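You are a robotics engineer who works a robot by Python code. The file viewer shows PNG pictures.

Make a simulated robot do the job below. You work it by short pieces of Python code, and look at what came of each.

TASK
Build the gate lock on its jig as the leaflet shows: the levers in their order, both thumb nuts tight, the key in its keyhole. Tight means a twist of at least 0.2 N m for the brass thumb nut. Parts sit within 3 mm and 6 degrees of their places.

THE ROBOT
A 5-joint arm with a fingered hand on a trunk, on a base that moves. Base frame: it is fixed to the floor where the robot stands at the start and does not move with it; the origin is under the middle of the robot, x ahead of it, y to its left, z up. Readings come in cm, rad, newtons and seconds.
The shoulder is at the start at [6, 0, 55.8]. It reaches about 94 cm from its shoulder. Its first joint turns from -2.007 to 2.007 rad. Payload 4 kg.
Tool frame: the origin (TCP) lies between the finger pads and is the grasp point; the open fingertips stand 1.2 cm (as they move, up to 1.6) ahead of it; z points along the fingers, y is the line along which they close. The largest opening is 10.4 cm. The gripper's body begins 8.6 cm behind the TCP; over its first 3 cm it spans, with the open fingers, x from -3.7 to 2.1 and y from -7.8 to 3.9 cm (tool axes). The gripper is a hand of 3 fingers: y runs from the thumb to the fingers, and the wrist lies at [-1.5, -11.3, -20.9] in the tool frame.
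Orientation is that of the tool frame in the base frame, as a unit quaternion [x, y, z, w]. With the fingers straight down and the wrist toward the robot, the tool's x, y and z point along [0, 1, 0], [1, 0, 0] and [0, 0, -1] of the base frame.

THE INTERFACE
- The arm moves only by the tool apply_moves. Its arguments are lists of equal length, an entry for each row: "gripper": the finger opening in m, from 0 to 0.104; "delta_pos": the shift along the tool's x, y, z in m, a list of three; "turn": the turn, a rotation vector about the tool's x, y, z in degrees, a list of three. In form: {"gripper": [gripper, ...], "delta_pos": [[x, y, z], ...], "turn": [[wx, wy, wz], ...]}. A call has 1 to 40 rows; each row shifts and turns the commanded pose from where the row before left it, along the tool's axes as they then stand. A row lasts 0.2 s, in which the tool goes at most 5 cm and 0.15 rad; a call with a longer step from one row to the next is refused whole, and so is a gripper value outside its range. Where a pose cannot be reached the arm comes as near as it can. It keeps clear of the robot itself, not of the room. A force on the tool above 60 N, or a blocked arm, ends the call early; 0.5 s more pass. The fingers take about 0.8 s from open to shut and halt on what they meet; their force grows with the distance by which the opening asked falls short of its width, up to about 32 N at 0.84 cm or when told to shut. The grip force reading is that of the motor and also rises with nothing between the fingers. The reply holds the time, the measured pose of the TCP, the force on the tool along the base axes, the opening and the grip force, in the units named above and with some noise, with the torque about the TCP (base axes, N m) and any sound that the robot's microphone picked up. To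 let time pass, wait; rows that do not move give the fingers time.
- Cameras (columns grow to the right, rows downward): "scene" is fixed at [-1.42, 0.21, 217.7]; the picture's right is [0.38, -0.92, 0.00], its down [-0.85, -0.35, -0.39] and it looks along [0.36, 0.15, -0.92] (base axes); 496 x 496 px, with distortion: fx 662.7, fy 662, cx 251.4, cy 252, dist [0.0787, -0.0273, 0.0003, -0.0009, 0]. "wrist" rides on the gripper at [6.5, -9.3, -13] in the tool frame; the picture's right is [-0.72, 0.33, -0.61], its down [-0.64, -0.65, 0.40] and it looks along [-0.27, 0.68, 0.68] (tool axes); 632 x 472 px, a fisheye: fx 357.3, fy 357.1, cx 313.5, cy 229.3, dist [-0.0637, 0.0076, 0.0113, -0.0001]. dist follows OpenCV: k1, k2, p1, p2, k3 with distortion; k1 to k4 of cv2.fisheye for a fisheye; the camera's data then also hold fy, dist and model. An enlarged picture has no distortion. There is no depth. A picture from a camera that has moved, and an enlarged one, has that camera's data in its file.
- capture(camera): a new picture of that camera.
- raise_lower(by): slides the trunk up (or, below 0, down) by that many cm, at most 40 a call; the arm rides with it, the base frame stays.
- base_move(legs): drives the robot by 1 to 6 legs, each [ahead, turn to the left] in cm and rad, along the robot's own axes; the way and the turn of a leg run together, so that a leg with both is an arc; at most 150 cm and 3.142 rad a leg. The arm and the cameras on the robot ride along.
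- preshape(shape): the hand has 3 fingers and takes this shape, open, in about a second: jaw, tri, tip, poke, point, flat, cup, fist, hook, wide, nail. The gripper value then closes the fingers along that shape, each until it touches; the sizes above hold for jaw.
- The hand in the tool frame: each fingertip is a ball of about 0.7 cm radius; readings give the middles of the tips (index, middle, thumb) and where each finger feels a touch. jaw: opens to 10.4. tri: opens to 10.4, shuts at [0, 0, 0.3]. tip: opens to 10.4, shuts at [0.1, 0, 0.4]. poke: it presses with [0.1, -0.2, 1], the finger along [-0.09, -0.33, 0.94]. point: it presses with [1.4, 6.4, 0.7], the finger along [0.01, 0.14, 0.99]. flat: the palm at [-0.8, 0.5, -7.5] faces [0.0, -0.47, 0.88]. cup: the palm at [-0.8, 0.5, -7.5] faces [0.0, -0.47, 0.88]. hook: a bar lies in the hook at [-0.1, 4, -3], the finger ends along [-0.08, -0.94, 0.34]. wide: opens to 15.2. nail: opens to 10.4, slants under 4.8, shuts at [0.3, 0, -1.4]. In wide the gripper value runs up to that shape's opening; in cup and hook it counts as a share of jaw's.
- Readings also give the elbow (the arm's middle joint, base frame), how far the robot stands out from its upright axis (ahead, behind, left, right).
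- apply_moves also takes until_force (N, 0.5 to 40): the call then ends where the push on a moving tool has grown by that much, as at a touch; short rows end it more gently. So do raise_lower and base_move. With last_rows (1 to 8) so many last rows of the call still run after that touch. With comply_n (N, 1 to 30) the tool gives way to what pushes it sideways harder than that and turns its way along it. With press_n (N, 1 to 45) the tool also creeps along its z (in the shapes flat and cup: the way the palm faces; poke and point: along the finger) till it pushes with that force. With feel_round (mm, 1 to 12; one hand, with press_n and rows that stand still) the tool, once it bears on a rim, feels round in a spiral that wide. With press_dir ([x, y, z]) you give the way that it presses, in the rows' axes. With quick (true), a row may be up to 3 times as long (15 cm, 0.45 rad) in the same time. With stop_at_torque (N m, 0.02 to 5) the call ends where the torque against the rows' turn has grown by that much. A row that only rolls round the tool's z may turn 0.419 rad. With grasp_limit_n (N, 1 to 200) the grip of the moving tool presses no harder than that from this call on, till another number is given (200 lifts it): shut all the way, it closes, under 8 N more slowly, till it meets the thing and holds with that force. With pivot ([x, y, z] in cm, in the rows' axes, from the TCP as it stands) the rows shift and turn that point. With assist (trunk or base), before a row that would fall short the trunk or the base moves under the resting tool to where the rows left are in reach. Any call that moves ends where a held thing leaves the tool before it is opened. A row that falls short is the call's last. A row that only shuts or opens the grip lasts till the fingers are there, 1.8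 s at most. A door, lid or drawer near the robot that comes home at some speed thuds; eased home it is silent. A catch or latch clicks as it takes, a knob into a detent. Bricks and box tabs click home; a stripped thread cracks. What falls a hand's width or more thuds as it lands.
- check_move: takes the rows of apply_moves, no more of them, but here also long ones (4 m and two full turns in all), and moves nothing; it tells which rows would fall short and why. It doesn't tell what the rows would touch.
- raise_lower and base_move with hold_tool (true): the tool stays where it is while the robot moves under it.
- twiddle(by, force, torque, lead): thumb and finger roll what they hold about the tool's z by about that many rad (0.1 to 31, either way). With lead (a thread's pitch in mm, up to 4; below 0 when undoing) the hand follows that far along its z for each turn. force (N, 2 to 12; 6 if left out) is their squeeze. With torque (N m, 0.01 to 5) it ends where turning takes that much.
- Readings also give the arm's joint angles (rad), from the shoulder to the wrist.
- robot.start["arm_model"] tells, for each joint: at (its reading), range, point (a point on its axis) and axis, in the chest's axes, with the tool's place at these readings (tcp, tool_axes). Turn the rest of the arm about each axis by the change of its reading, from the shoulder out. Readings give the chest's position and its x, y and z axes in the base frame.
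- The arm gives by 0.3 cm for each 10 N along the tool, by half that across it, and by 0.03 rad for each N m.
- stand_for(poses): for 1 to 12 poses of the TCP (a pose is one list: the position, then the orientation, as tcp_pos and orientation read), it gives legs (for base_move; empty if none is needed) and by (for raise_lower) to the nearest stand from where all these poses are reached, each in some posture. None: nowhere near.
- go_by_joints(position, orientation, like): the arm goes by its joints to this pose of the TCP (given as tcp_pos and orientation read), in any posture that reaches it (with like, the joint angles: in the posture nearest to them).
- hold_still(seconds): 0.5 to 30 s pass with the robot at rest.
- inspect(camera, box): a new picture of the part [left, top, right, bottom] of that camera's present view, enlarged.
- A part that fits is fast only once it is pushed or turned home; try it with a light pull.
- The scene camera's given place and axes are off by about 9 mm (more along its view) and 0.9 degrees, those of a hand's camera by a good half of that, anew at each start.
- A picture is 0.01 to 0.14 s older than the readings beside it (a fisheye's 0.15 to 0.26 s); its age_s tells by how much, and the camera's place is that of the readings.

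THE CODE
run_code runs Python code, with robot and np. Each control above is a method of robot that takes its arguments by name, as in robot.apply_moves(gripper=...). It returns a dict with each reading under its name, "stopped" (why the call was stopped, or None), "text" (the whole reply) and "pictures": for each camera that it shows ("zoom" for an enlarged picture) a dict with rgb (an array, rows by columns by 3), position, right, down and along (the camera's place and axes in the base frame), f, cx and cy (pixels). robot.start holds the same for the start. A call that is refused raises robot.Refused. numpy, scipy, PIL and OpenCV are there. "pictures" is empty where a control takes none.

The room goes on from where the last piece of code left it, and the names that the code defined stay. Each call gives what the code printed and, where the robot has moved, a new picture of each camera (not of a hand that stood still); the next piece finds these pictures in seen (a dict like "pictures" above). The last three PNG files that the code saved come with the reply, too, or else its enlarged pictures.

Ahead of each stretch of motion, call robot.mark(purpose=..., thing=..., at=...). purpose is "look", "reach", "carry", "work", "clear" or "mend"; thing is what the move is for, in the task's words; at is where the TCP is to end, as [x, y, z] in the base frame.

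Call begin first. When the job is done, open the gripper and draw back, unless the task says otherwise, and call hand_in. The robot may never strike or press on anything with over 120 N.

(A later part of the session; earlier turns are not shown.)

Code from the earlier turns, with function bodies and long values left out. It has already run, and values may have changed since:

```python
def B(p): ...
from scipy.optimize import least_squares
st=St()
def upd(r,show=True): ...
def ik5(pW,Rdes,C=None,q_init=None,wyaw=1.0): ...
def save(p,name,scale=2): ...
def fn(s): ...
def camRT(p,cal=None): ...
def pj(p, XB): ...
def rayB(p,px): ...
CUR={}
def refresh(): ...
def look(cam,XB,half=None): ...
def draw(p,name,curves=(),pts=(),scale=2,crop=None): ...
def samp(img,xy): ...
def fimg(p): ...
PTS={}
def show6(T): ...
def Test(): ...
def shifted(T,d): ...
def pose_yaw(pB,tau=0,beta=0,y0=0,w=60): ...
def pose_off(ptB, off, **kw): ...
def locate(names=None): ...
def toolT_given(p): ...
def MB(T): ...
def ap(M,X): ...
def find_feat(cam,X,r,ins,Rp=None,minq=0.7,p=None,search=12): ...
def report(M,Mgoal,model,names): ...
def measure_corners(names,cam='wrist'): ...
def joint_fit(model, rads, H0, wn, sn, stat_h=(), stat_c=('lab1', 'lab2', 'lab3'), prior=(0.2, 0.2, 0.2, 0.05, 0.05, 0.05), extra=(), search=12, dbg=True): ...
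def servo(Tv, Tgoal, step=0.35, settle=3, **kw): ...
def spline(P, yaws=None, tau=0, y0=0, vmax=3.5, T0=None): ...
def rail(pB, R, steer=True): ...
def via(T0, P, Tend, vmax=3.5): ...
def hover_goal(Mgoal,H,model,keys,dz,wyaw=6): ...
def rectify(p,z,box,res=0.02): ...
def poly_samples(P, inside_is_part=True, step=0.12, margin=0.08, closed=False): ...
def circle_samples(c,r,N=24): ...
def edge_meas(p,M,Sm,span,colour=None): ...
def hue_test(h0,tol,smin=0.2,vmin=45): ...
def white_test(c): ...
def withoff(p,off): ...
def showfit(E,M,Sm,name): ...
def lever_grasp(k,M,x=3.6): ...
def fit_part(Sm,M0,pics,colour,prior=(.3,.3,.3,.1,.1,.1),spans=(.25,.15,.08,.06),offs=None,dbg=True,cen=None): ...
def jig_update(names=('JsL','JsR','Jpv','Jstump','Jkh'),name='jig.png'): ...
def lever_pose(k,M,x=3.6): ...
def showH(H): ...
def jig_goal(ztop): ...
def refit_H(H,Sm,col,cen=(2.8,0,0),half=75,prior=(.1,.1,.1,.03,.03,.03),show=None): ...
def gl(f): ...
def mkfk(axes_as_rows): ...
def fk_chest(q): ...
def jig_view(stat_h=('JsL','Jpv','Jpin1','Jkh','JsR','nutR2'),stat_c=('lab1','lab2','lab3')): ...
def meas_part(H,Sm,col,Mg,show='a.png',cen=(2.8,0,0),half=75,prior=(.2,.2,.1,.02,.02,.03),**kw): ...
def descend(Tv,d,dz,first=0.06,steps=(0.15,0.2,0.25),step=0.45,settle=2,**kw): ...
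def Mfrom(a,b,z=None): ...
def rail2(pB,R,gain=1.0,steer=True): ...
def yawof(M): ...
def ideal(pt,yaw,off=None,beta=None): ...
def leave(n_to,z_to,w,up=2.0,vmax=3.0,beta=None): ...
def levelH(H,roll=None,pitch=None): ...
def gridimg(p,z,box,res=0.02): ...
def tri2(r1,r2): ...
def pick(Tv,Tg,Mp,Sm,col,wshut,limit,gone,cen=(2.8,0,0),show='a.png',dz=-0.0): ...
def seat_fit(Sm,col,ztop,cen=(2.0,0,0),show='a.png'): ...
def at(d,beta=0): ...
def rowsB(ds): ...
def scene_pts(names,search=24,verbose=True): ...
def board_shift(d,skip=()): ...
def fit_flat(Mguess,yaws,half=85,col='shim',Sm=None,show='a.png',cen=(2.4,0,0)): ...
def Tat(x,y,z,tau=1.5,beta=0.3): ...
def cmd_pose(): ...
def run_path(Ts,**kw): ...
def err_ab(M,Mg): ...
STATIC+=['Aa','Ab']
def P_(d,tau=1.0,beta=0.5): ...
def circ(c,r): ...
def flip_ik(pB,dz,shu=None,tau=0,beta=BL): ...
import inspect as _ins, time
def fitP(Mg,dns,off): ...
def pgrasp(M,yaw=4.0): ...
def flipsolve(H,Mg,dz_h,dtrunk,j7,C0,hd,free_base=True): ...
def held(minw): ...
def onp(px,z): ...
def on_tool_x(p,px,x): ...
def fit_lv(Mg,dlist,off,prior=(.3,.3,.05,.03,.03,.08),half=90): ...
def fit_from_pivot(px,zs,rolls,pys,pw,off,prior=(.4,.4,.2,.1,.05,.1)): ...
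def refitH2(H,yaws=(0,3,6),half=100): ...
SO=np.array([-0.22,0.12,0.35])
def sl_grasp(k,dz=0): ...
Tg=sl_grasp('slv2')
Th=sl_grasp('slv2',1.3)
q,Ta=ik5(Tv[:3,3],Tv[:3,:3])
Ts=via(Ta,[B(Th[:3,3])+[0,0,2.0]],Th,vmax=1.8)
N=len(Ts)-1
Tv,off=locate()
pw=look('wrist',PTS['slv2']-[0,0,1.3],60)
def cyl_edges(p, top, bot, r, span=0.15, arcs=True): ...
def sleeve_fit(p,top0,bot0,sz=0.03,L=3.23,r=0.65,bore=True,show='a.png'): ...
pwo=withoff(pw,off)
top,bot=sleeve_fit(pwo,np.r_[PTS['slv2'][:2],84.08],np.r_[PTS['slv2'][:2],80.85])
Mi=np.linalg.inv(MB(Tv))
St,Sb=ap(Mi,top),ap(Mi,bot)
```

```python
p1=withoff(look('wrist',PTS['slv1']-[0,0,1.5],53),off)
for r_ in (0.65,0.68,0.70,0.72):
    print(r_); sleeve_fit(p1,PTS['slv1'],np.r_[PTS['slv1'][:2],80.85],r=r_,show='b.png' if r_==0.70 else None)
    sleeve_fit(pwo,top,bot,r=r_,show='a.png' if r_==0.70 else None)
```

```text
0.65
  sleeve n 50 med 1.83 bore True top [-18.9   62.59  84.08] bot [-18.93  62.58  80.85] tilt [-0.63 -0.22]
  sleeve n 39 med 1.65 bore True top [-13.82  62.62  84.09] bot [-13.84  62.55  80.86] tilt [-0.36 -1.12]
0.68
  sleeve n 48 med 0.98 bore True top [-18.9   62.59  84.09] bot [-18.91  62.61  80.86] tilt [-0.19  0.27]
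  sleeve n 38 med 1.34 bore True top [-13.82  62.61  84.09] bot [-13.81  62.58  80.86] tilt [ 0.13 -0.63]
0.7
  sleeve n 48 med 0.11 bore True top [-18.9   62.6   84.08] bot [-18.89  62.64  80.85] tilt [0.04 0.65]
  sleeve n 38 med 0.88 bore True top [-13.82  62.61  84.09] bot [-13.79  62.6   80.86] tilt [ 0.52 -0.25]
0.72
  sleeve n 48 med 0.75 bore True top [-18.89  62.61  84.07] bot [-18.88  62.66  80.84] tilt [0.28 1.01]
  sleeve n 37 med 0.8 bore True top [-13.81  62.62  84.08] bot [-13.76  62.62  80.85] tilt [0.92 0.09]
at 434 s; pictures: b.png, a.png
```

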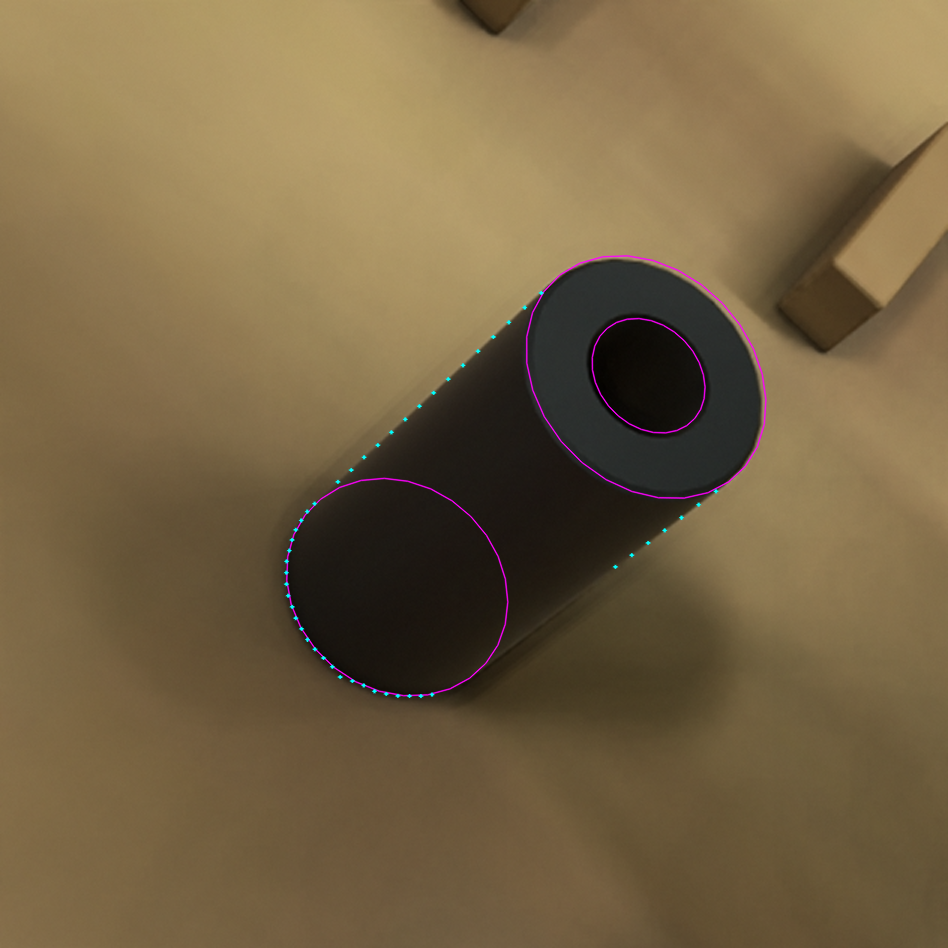

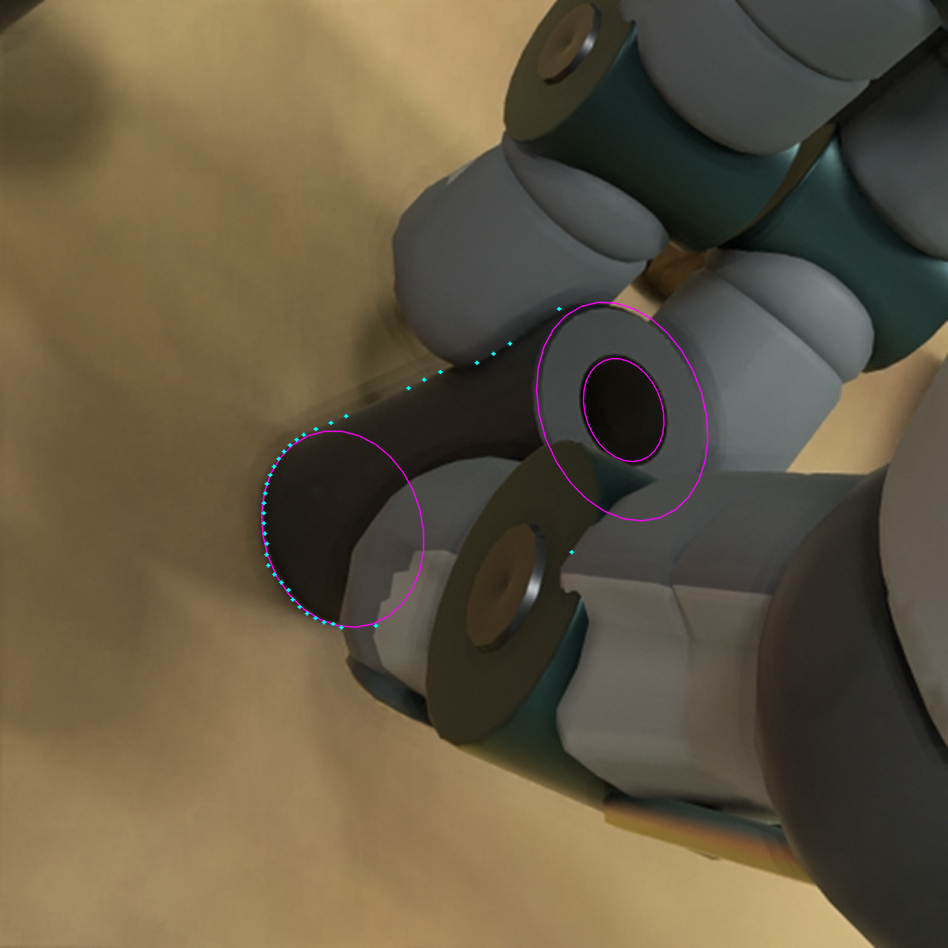

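```python
top,bot=sleeve_fit(pwo,top,bot,r=0.70,L=3.2,show=None); Mi=np.linalg.inv(MB(Tv)); St,Sb=ap(Mi,top),ap(Mi,bot); print(St,Sb)
def over(k,Sb,dz,y0=-43): return pose_off(PTS[k]+[0,0,dz],Sb,tau=0,beta=0,y0=y0)
Th=over('JsR',Sb,0.6); pe=B(Th[:3,3]); print(show6(Th))
robot.mark(purpose='carry',thing='first sleeve',at=over('JsR',Sb,-3.6)[:3,3].tolist())
Ta=Test(); p=B(Ta[:3,3])
Ts=via(Ta,[p+[0.3,0,3.5],np.array([12,60,93.2]),np.array([pe[0]-3,pe[1]+.2,91.8])],Th,vmax=4.6); print(len(Ts))
r=run_path(Ts,grip=0.0,settle=4)
def sleeve_at(k,St,Sb,show='a.png'):
    Tv,off=jig_view(); Mt=MB(Tv); pw=withoff(look('wrist',ap(Mt,(St+Sb)/2+[0,0,.7]),60),off)
    top,bot=sleeve_fit(pw,ap(Mt,St),ap(Mt,Sb),r=.70,L=3.2,show=show); Mi=np.linalg.inv(Mt); print('  in hand',ap(Mi,top),ap(Mi,bot),'err',bot-PTS[k]); return Tv,top,bot
Tv,top,bot=sleeve_at('JsR',St,Sb)
```

```text
sleeve n 38 med 0.9 bore True top [-13.82  62.61  84.09] bot [-13.8   62.58  80.89] tilt [ 0.3  -0.63]
[-0.21  0.13 -0.29] [-0.22  0.09  2.91]
[ 44.01  56.5   90.44 -46.01  -0.     0.  ]
23
t 439.1 tcpB [43.89 56.51 90.39] ytb [-45.72  -0.09   0.07] F [0.34 0.49 0.1 ] w 0.42 gf 5.4 base [-13.25   4.79] 0.97 stop None
    mean force: [0.27, -0.04, -0.06] | fingertips: [[0.6, 0.84, 0.45], [-1.2, 0.78, 0.38], [-0.09, -1.11, 0.33]] | touch: [[0.32, 0.5, 0.35], [-0.68, 0.52, 0.38], [-0.04, -0.41, 0.21]] | joints allow a turn about the tool's z of: [0.0, 0.0]
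  jig ['lab1', 'lab2', 'lab3', 'JsL', 'Jpv', 'Jpin1', 'Jkh'] res 1.19 vision [ 44.    56.6   90.23 -45.73  -0.16  -0.03] est [ 43.99  56.48  90.37 -45.91  -0.11  -0.04]
  sleeve n 31 med 0.19 bore True top [44.32 56.55 90.53] bot [44.24 56.52 87.33] tilt [-1.43 -0.7 ]
  in hand [-0.26  0.19 -0.29] [-0.22  0.11  2.91] err [0.01 0.11 0.4 ]
at 439 s; pictures: scene, wrist, a.png
```

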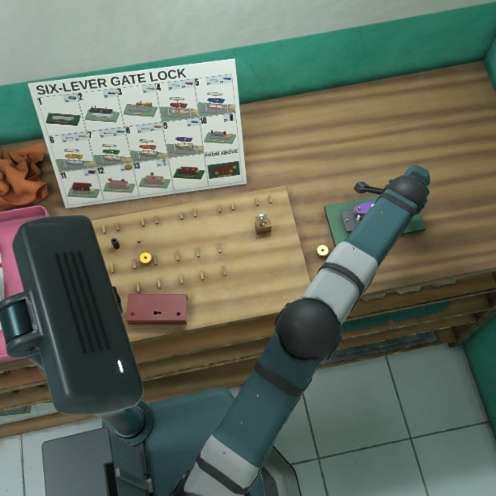

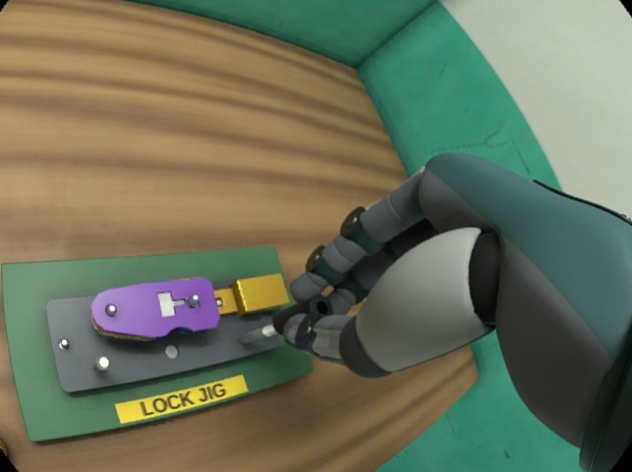

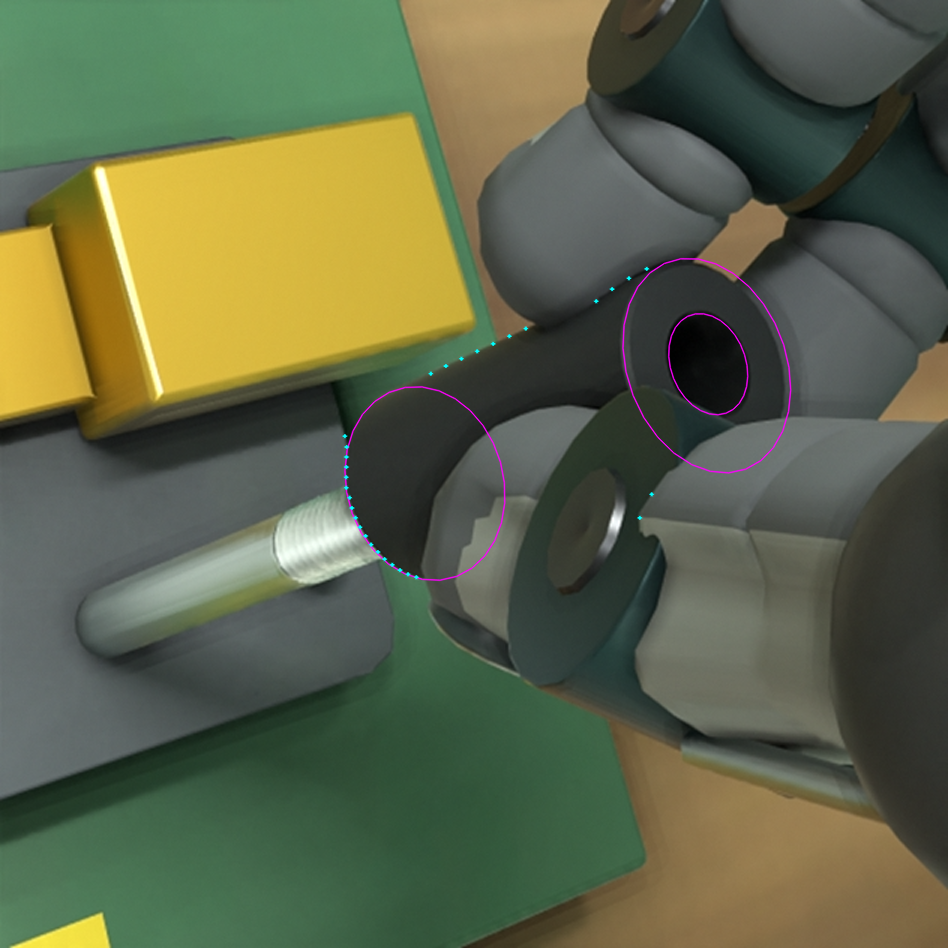

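```python
def slide_on(Tv,top,bot,k,depth,uf=2.5):
    q,Ta=ik5(Tv[:3,3],Tv[:3,:3]); Ta[:3,3]=Tv[:3,3]; eb=bot-PTS[k]; et=top-PTS[k]; gap=eb[2]
    zs=[0.05,max(0.12,gap-0.2),gap,gap+0.2,gap+0.45]; zs+=list(np.linspace(zs[-1],gap+depth,int(np.ceil((depth-0.45)/0.48))+1)[1:]); Ts=[Ta]
    for z in zs:
        f=np.clip((z-gap-0.2)/2.0,0,1); d=-(eb*(1-f)+et*f); Ts.append(shifted(Ta,[d[0],d[1],-z]))
    return run_path(Ts,check=False,until_force=uf)
r=slide_on(Tv,top,bot,'JsR',4.2)
Tv,top,bot=sleeve_at('JsR',St,Sb)
```

```text
t 440.8 tcpB [43.93 56.52 89.76] ytb [-45.72  -0.09   0.07] F [ 0.46 -0.56 -0.4 ] w 0.0 gf 3.8 base [-13.26   4.8 ] 0.97 stop stopped in row 6: the force on the tool changed by as much as was asked; the commanded pose now lies on the row's line, as far along as the tool got
    fingertips: [[0.58, 0.4, 0.34], [-1.05, 0.61, 0.32], [-0.03, -0.63, 0.21]] | joints allow a turn about the tool's z of: [0.0, 0.0] | stopped in row 6: the force on the tool changed by as much as was asked; the commanded pose now lies on the row's line, as far along as the tool got
  jig ['lab1', 'lab2', 'lab3', 'JsL', 'Jpv', 'Jpin1', 'Jkh'] res 0.89 vision [ 43.93  56.62  89.65 -45.69  -0.14  -0.03] est [ 43.95  56.54  89.76 -45.8   -0.11  -0.04]
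  sleeve n 33 med 0.61 bore False top [44.04 56.24 89.94] bot [43.76 56.31 86.75] tilt [-5.13  1.33]
  in hand [-0.36 -0.18 -0.29] [-0.1  -0.34  2.9 ] err [-0.47 -0.09 -0.18]
at 441 s; pictures: scene, wrist, a.png
```

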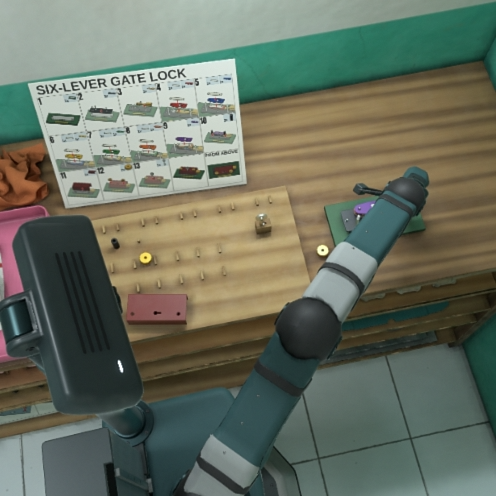

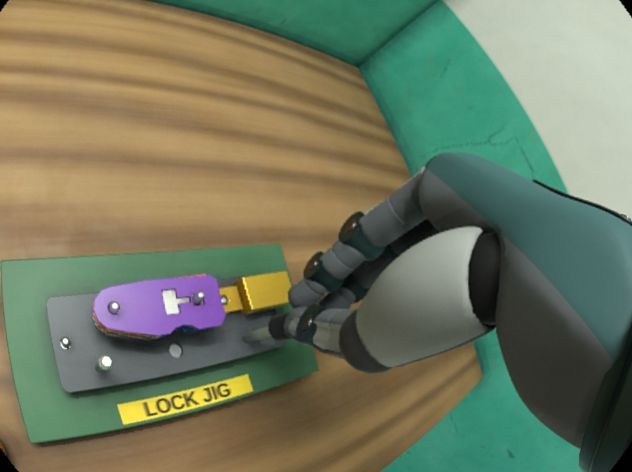

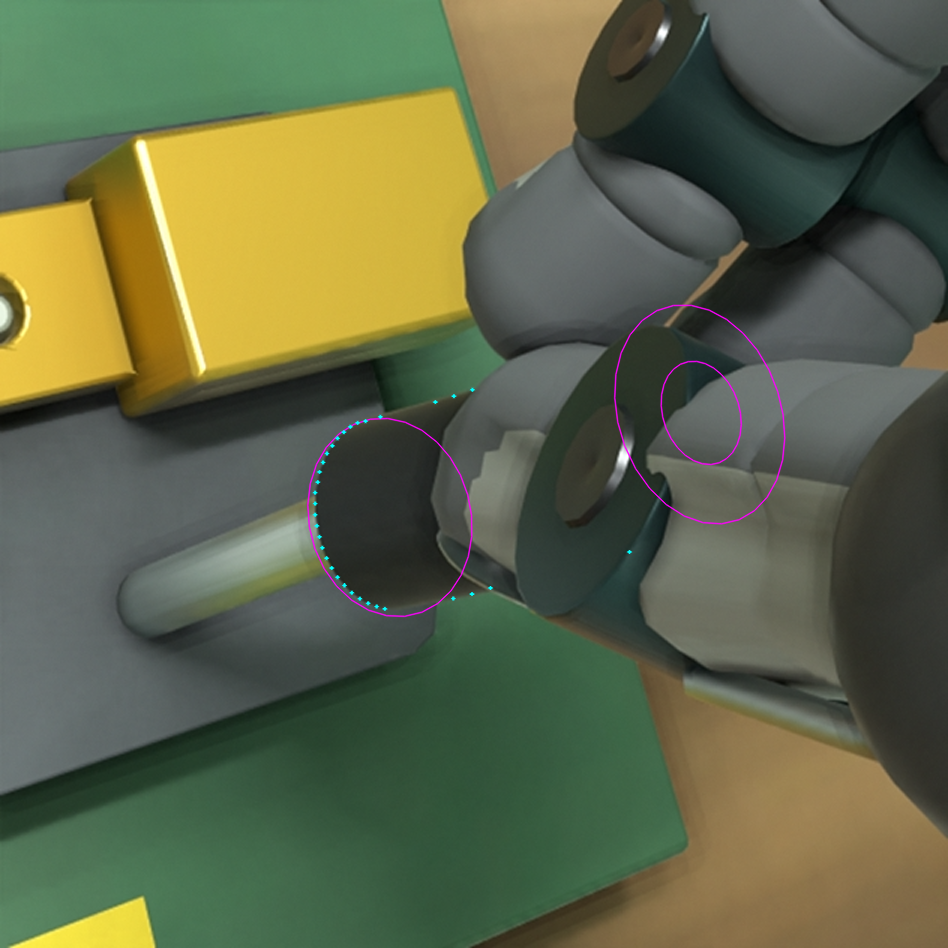

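```python
refresh(); pw=look('wrist',PTS['JsR']-[0,0,2],70); save(pw,'z.png',1); save(CUR['wrist'],'w.png',2); print(CUR['wrist'].get('age_s')); print(st.r['text'])
```

```text
0.194
time: 440.8
tcp_pos: [71.46, -4.27, 89.76]
orientation: [0.773, 0.634, -0.001, 0.0]
contact_force: [-0.2, -0.7, -0.4]
torque: [0.0, 0.02, -0.04]
grip_width: 0.0
grasp_force: 3.8
shape: jaw
fingertips: [[0.58, 0.4, 0.34], [-1.05, 0.61, 0.32], [-0.03, -0.63, 0.21]]
joint angles: [-0.752, 0.827, 0.0, 1.169, 0.0, 0.499, -0.003]
elbow: [26.82, 3.56, 122.05]
joints allow a turn about the tool's z of: [0.0, 0.0]
trunk travel left (down, up): [-53.1, 45.9]
robot x, y, heading: [-3.62, 13.81, -0.953]
stands out: [62.8, 28.6, 55.0, 32.6]
chest position: [-3.54, 13.65, 101.78]
chest axes: [[0.5794, -0.815, -0.0001], [0.815, 0.5794, -0.0003], [0.0002, 0.0001, 1.0]]
stopped in row 6: the force on the tool changed by as much as was asked; the commanded pose now lies on the row's line, as far along as the tool got
at 441 s; pictures: z.png, w.png
```

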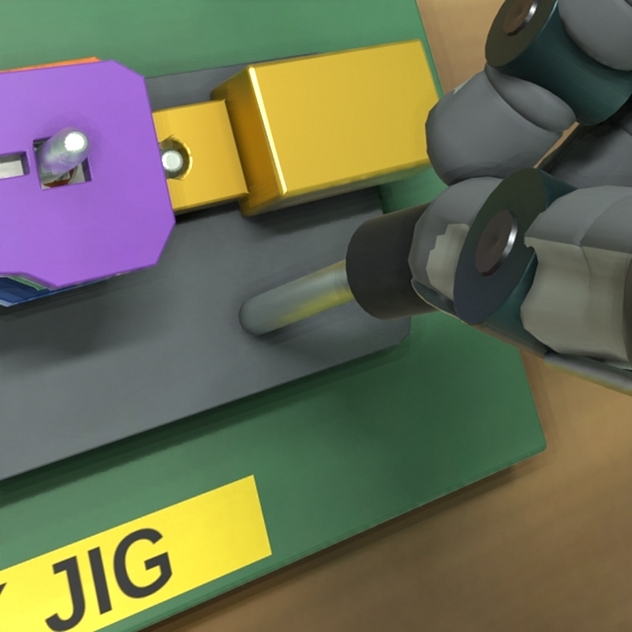

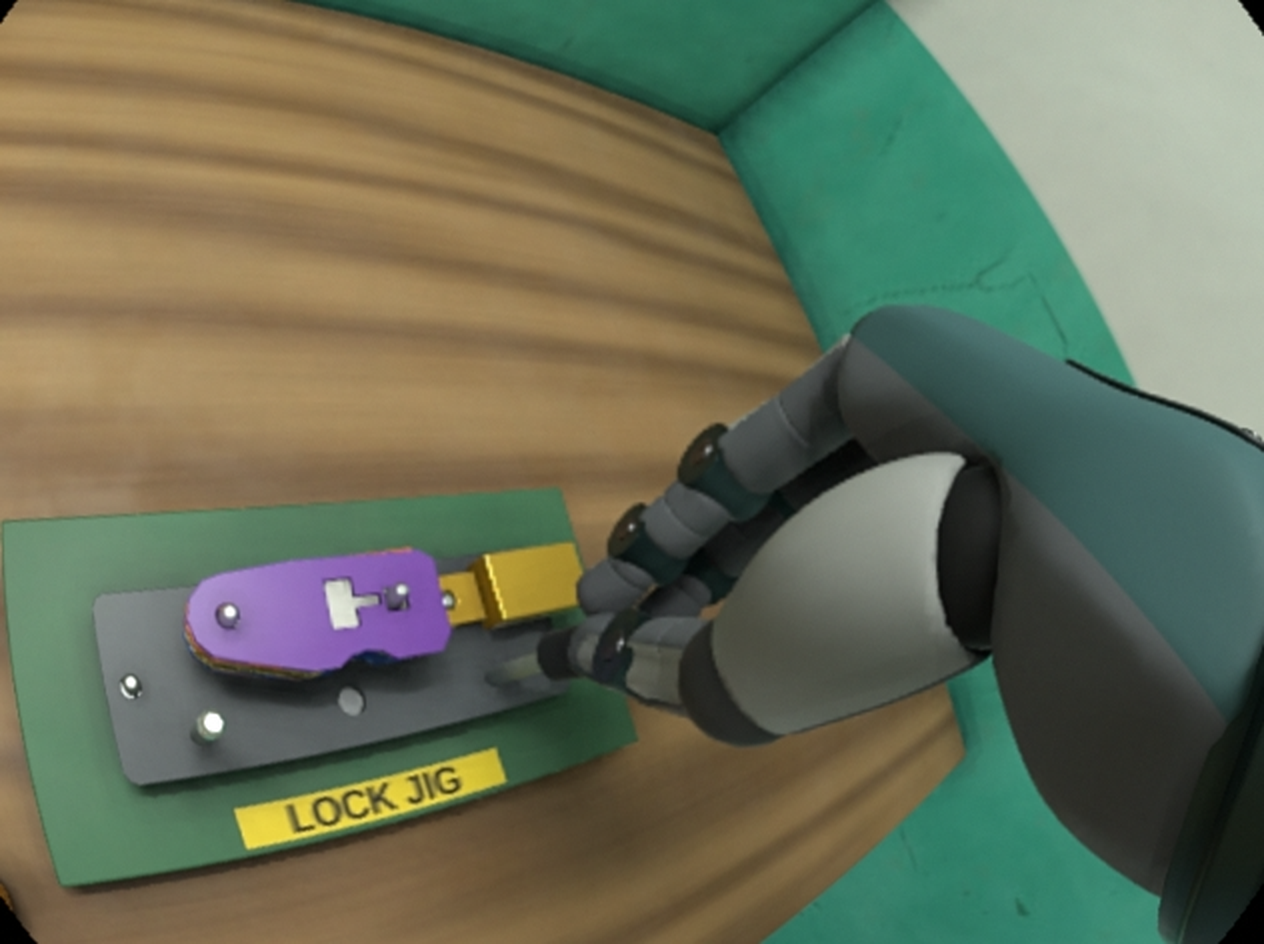

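```python
r=upd(robot.hold_still(seconds=0.5))
refresh(); pw=look('wrist',PTS['JsR']-[0,0,2],70); save(pw,'z.png',1)
```

```text
t 441.3 tcpB [43.93 56.51 89.74] ytb [-45.72  -0.09   0.07] F [-0.27  0.31 -0.5 ] w 0.0 gf 6.4 base [-13.26   4.8 ] 0.97 stop None
    mean force: [-0.25, 0.48, 0.29] | fingertips: [[0.54, 0.32, 0.29], [-1.12, 0.27, 0.32], [-0.04, -0.51, 0.24]]
at 441 s; pictures: scene, wrist, z.png
```

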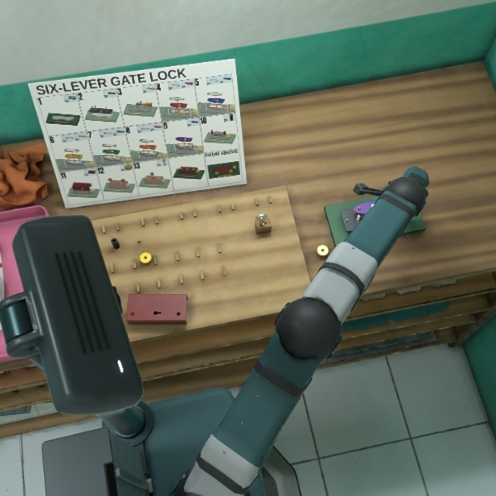

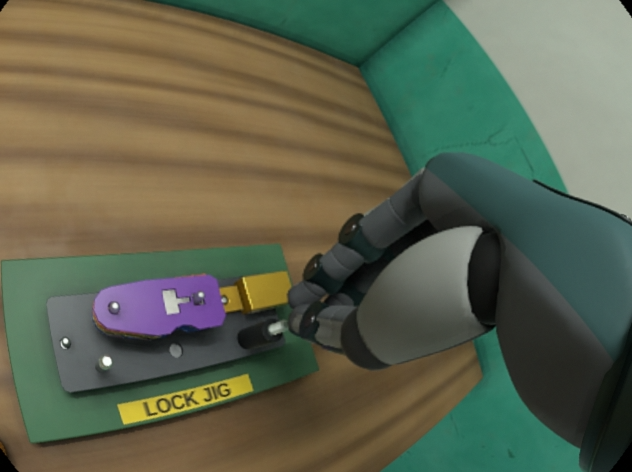

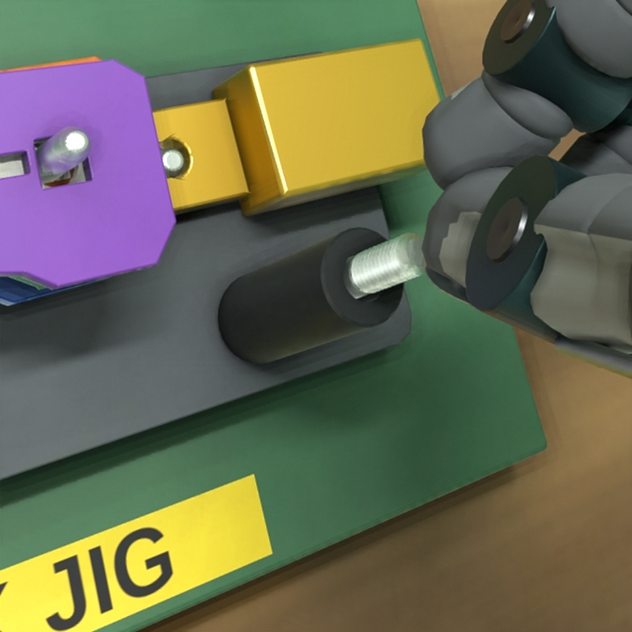

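```python
def sl_grasp(k,dz=0): return pose_off(np.r_[PTS[k][:2],82.9+dz],SO,tau=0,beta=0,y0=8)
Tg=sl_grasp('slv1'); Th=sl_grasp('slv1',1.9); pe=B(Th[:3,3]); print(show6(Th))
robot.mark(purpose='reach',thing='second sleeve',at=Tg[:3,3].tolist())
Ta=Test(); p=B(Ta[:3,3])
Ts=via(Ta,[np.array([13,59.5,91.4]),pe+[3.5,0,3.2]],Th,vmax=4.6); print(len(Ts))
r=run_path(Ts,grip=0.028,settle=3)
Tv,off=locate(); print(show6(Tg))
```

```text
[-19.1   62.44  85.15  10.14  -0.     0.  ]
21
t 446.1 tcpB [-19.22  62.31  85.34] ytb [10.13  0.11  0.04] F [-0.14 -0.03  0.2 ] w 2.73 gf 0.1 base [-13.27   4.79] 0.97 stop None
    mean force: [0.12, 0.03, -0.27] | fingertips: [[0.56, 2.11, 0.41], [-1.13, 2.15, 0.41], [-0.05, -2.24, 0.33]] | joints allow a turn about the tool's z of: [0.0, 0.0]
  loc 2 res 0.12 vision [-19.28  62.22  85.2   10.17   0.08   0.13] est [-19.18  62.25  85.2   10.06   0.07   0.24]
[-19.1   62.44  83.25  10.14  -0.     0.  ]
at 446 s; pictures: scene, wrist, 2592_zoom.png, 2593_zoom.png
```

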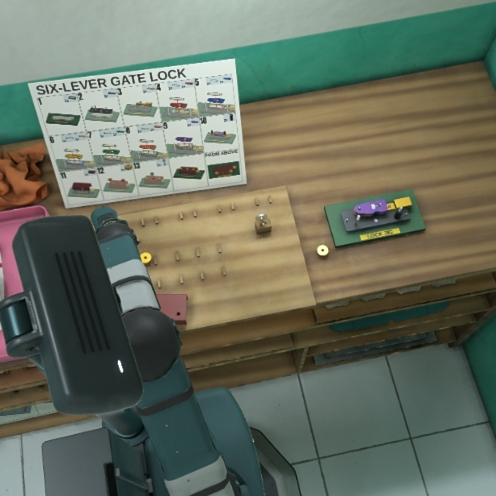

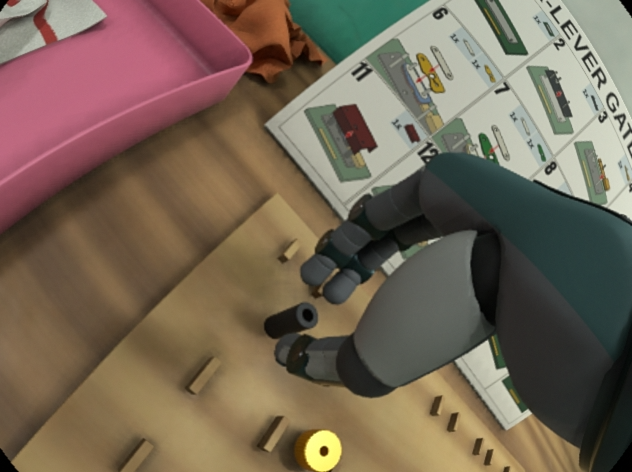

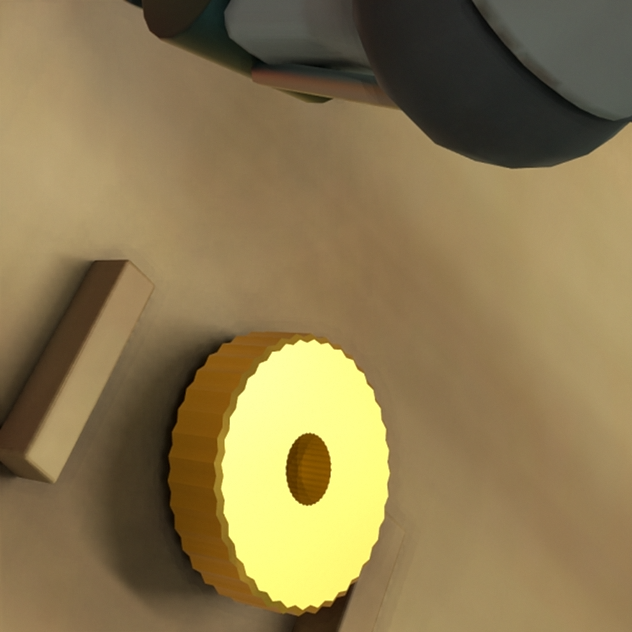

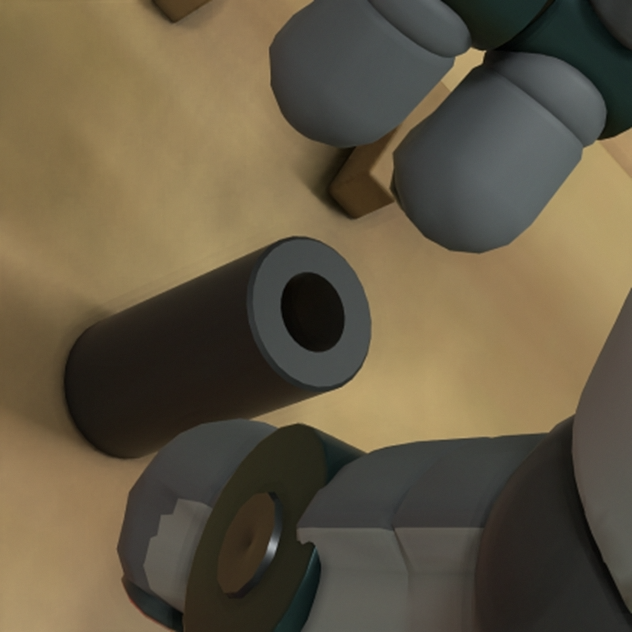

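```python
r=servo(Tv,Tg,step=0.5,settle=1,until_force=3)
r=upd(robot.apply_moves(gripper=[0.0]*2,delta_pos=[[0,0,0]]*2,turn=[[0,0,0]]*2,grasp_limit_n=6)); st.grip=0.0
STATIC.remove('slv1')
try: Tv,off=locate()
except Exception as e: print(e); refresh(); off=np.zeros(6); Tv=toolT_given(CUR['wrist']); print(show6(Tv),show6(Test()))
pwo=withoff(look('wrist',PTS['slv1']-[0,0,1.3],60),off)
top,bot=sleeve_fit(pwo,np.r_[PTS['slv1'][:2],84.07],np.r_[PTS['slv1'][:2],80.87],r=.70,L=3.2)
Mi=np.linalg.inv(MB(Tv)); St,Sb=ap(Mi,top),ap(Mi,bot); print(St,Sb)
```

```text
t 447.4 tcpB [-19.08  62.47  83.29] ytb [10.13  0.06  0.15] F [-0.11  0.2   0.2 ] w 2.73 gf 0.0 base [-13.26   4.79] 0.97 stop None
    fingertips: [[0.56, 2.11, 0.41], [-1.13, 2.15, 0.41], [-0.05, -2.24, 0.33]] | joints allow a turn about the tool's z of: [0.0, 0.0]
t 448.9 tcpB [-19.05  62.53  83.36] ytb [10.13  0.06  0.15] F [0.4  0.94 0.6 ] w 0.65 gf 4.1 base [-13.27   4.79] 0.97 stop None
    mean force: [-0.13, 0.24, 0.34] | fingertips: [[0.61, 0.71, 0.4], [-1.03, 1.03, 0.37], [0.02, -1.19, 0.3]] | touch: [[0.18, 0.39, 0.45], [-0.83, 0.54, 0.36], [-0.28, -0.71, 0.3]] | joints allow a turn about the tool's z of: [0.0, 0.0]
  loc 1 res 0.01 vision [-19.11  62.54  83.19  10.08   0.01   0.15] est [-19.06  62.55  83.28  10.1   -0.     0.25]
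  sleeve n 22 med 0.77 bore True top [-18.67  62.68  84.07] bot [-18.78  62.59  80.87] tilt [-1.99 -1.67]
[-0.45  0.06 -0.88] [-0.33 -0.01  2.32]
at 449 s; pictures: scene, wrist, a.png
```

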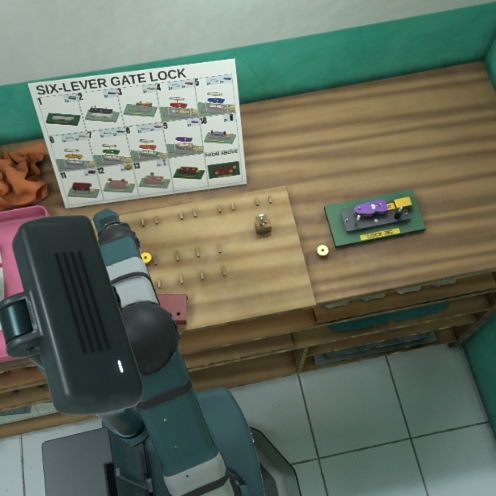

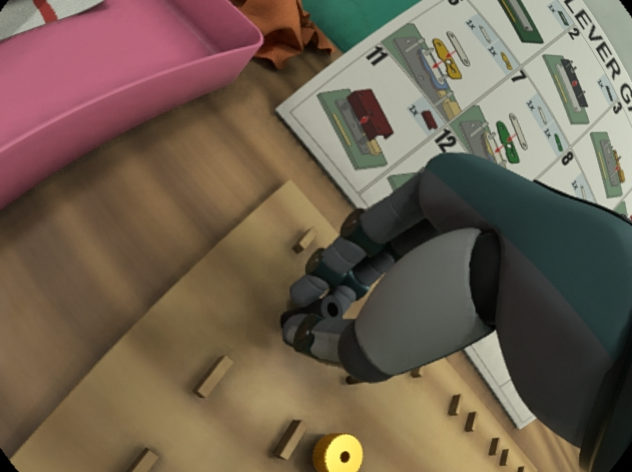

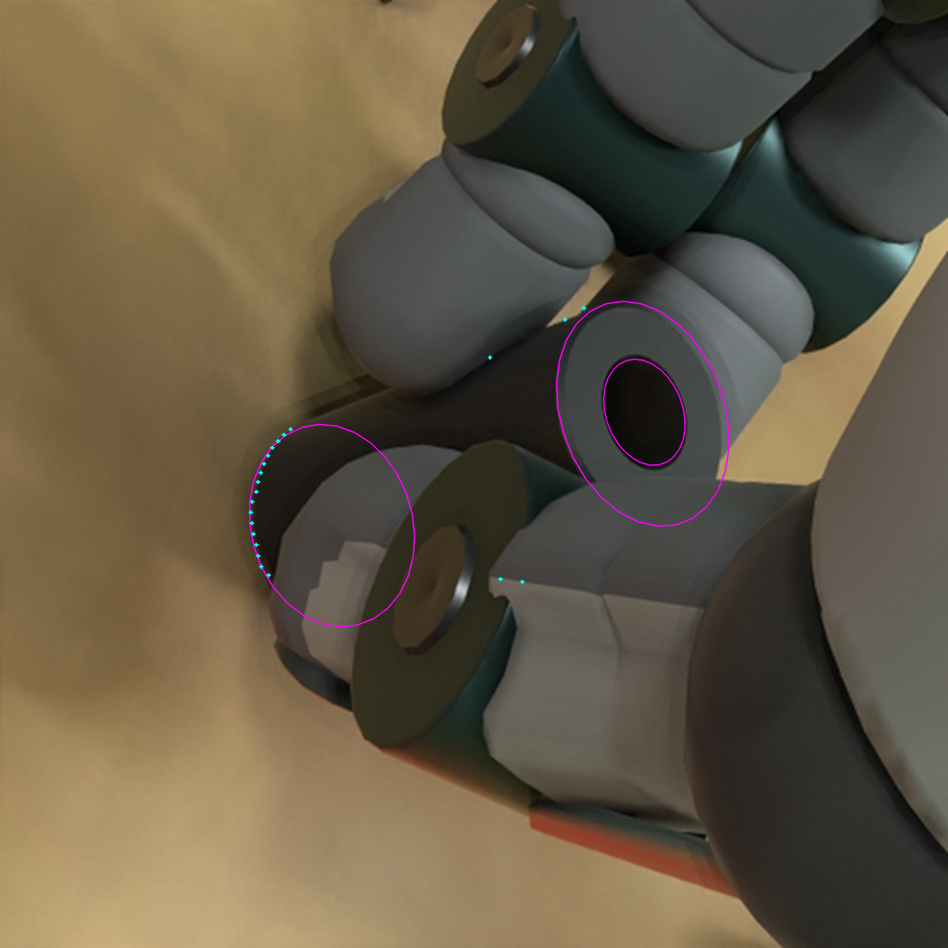

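```python
Th=shifted(over('JsL',Sb,1.1,-40),[0,-0.1,0.1]); pe=B(Th[:3,3]); print(show6(Th))
robot.mark(purpose='carry',thing='second sleeve',at=over('JsL',Sb,-3.6,-40)[:3,3].tolist())
Ta=Test(); p=B(Ta[:3,3])
Ts=via(Ta,[p+[0.3,0,3.5],np.array([11,59.5,92.7]),np.array([pe[0]-2.5,pe[1]+.2,91.5])],Th,vmax=4.6); print(len(Ts))
r=run_path(Ts,grip=0.0,settle=4)
Tv,top,bot=sleeve_at('JsL',St,Sb)
```

```text
[ 34.36  56.43  90.45 -40.19  -0.     0.  ]
24
t 454.4 tcpB [34.38 56.39 90.41] ytb [-40.11  -0.24  -0.09] F [ 0.12  0.89 -0.3 ] w 0.54 gf 6.2 base [-13.25   4.79] 0.97 stop None
    mean force: [0.3, 0.0, -0.06] | fingertips: [[0.61, 0.64, 0.34], [-1.17, 0.91, 0.44], [0.05, -1.31, 0.18]] | touch: [[0.09, 0.27, 0.39], [-0.9, 0.52, 0.43], [-0.15, -0.58, 0.32]] | joints allow a turn about the tool's z of: [0.0, 0.0]
  jig ['lab1', 'lab2', 'Jpv', 'Jpin1', 'nutR2'] res 0.33 vision [ 34.36  56.53  90.28 -39.84  -0.09  -0.17] est [ 34.41  56.44  90.36 -39.98  -0.18   0.01]
  sleeve n 26 med 0.41 bore True top [34.83 56.17 91.16] bot [34.56 56.23 87.98] tilt [-4.88  1.11]
  in hand [-0.59  0.03 -0.88] [-0.34 -0.11  2.31] err [-0.05 -0.08  1.05]
at 454 s; pictures: scene, wrist, a.png
```

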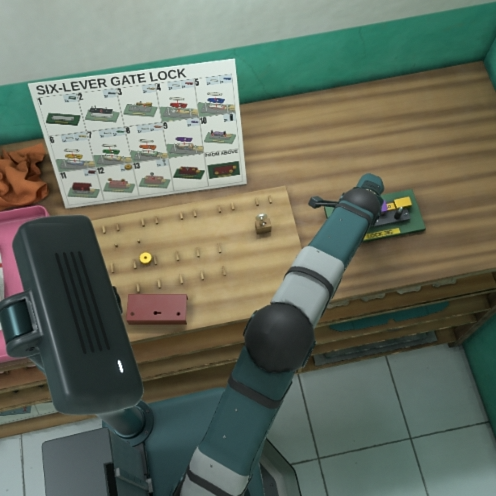

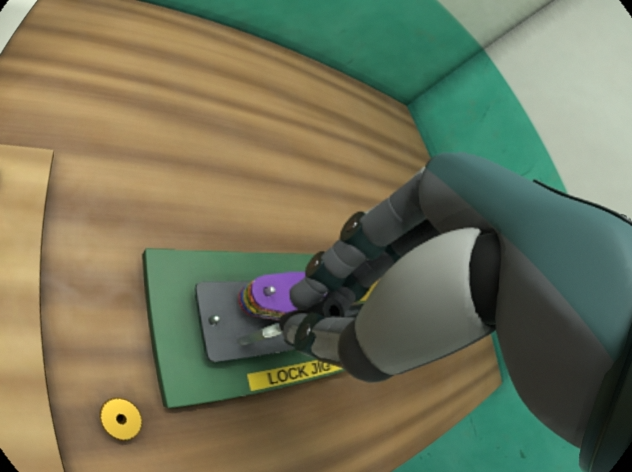

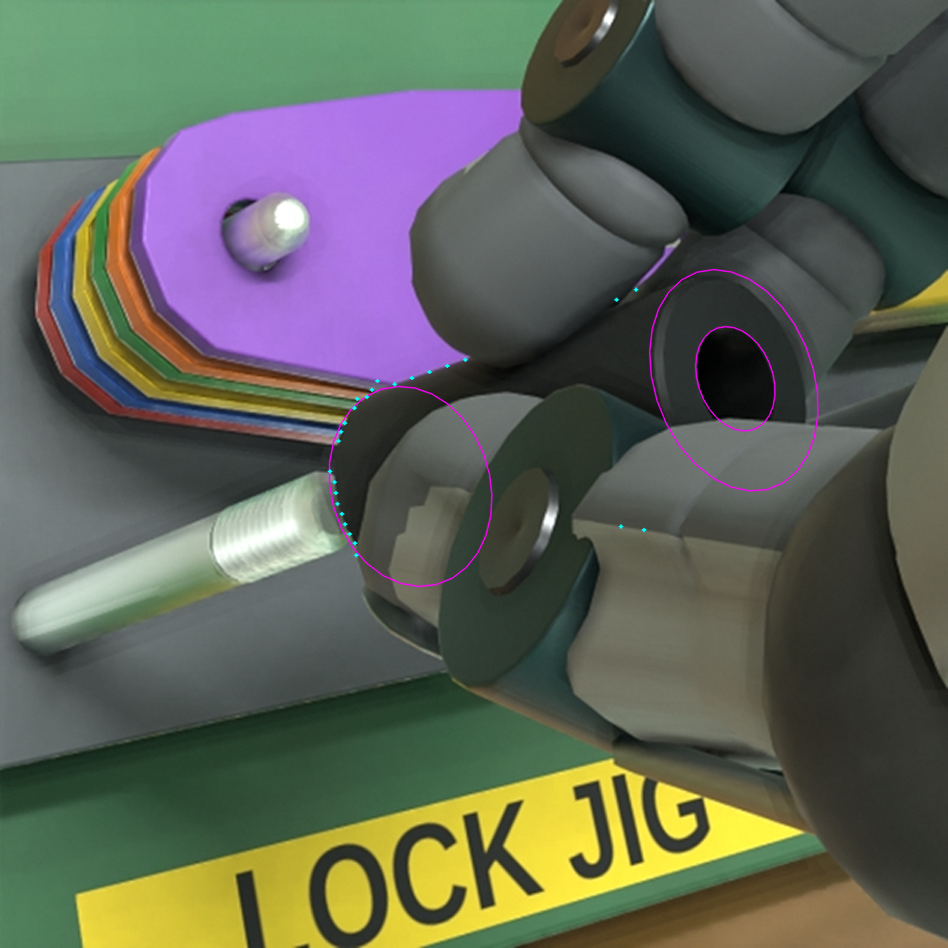

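```python
Mi=np.linalg.inv(MB(Tv)); St,Sb=ap(Mi,top),ap(Mi,bot)
def upright(pt,Sb,axis,y0):
    def f(x):
        T=pose_off(pt,Sb,tau=x[0],beta=x[1],y0=y0); a=MB(T)[:3,:3]@axis; return a[:2]/np.linalg.norm(a)*50
    x=least_squares(f,[0.5,0.5],diff_step=1e-2).x; return pose_off(pt,Sb,tau=x[0],beta=x[1],y0=y0)
Tg=upright(PTS['JsL']+[0,0,0.3],Sb,Sb-St,-40); print(show6(Tg))
r=servo(Tv,Tg,step=0.3,settle=4)
Tv,top,bot=sleeve_at('JsL',St,Sb)
```

```text
[ 34.18  56.61  89.5  -33.94  -4.55  -2.43]
t 456.3 tcpB [34.24 56.52 89.59] ytb [-34.1   -4.46  -2.34] F [ 0.36 -0.37 -0.6 ] w 0.5 gf 6.6 base [-13.26   4.8 ] 0.97 stop None
    mean force: [-0.21, -0.13, 0.06] | fingertips: [[0.59, 0.53, 0.41], [-1.16, 0.88, 0.48], [0.05, -1.31, 0.18]] | touch: [[0.08, 0.16, 0.43], [-0.93, 0.49, 0.42], [-0.28, -0.66, 0.36]] | joints allow a turn about the tool's z of: [0.0, 0.0]
  jig ['lab1', 'lab2', 'lab3', 'Jpv', 'Jpin1', 'nutR2'] res 0.74 vision [ 34.18  56.69  89.55 -33.9   -4.4   -2.38] est [ 34.25  56.61  89.65 -34.05  -4.46  -2.4 ]
  sleeve n 27 med 0.33 bore True top [34.63 56.33 90.47] bot [34.67 56.37 87.27] tilt [0.69 0.73]
  in hand [-0.65 -0.01 -0.88] [-0.41 -0.09  2.31] err [0.06 0.06 0.34]
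at 456 s; pictures: scene, wrist, a.png
```

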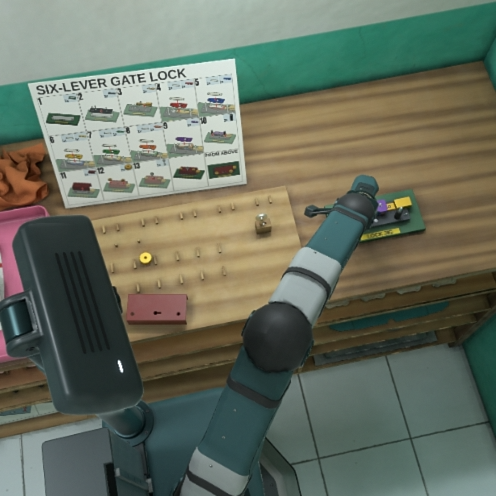

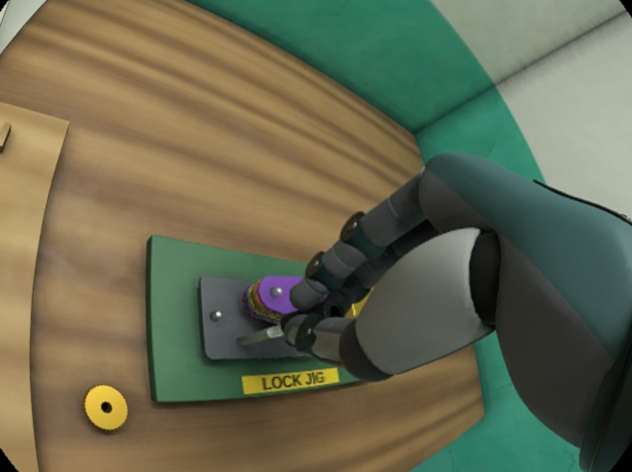

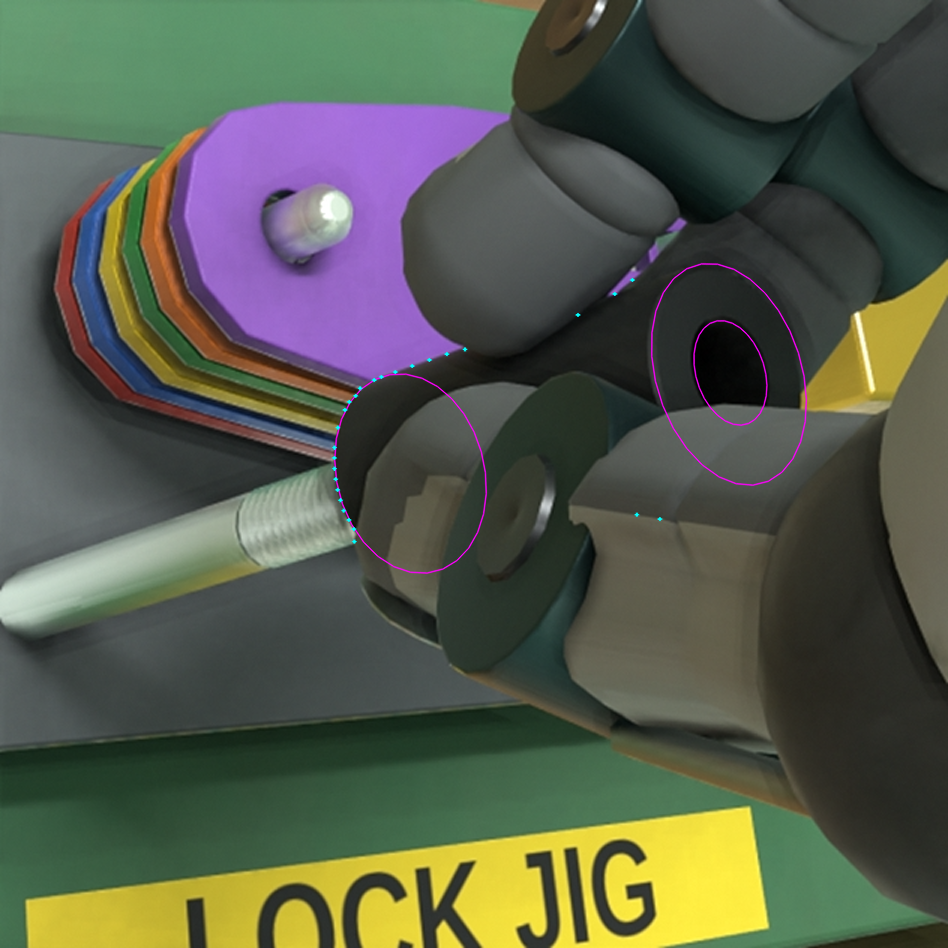

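```python
r=slide_on(Tv,top,bot,'JsL',3.8,uf=3.0)
refresh(); pw=look('wrist',PTS['JsL']-[0,0,2],70); save(pw,'z.png',1)
```

```text
t 459.2 tcpB [34.16 56.5  86.62] ytb [-34.1   -4.46  -2.34] F [0.43 0.8  1.2 ] w 0.32 gf 4.0 base [-13.26   4.79] 0.97 stop stopped in row 12: the force on the tool changed by as much as was asked; the commanded pose now lies on the row's line, as far along as the tool got
    fingertips: [[0.56, 0.4, 0.27], [-1.11, 0.75, 0.42], [-0.05, -0.91, 0.23]] | joints allow a turn about the tool's z of: [0.0, 0.0] | stopped in row 12: the force on the tool changed by as much as was asked; the commanded pose now lies on the row's line, as far along as the tool got
at 459 s; pictures: scene, wrist, z.png
```

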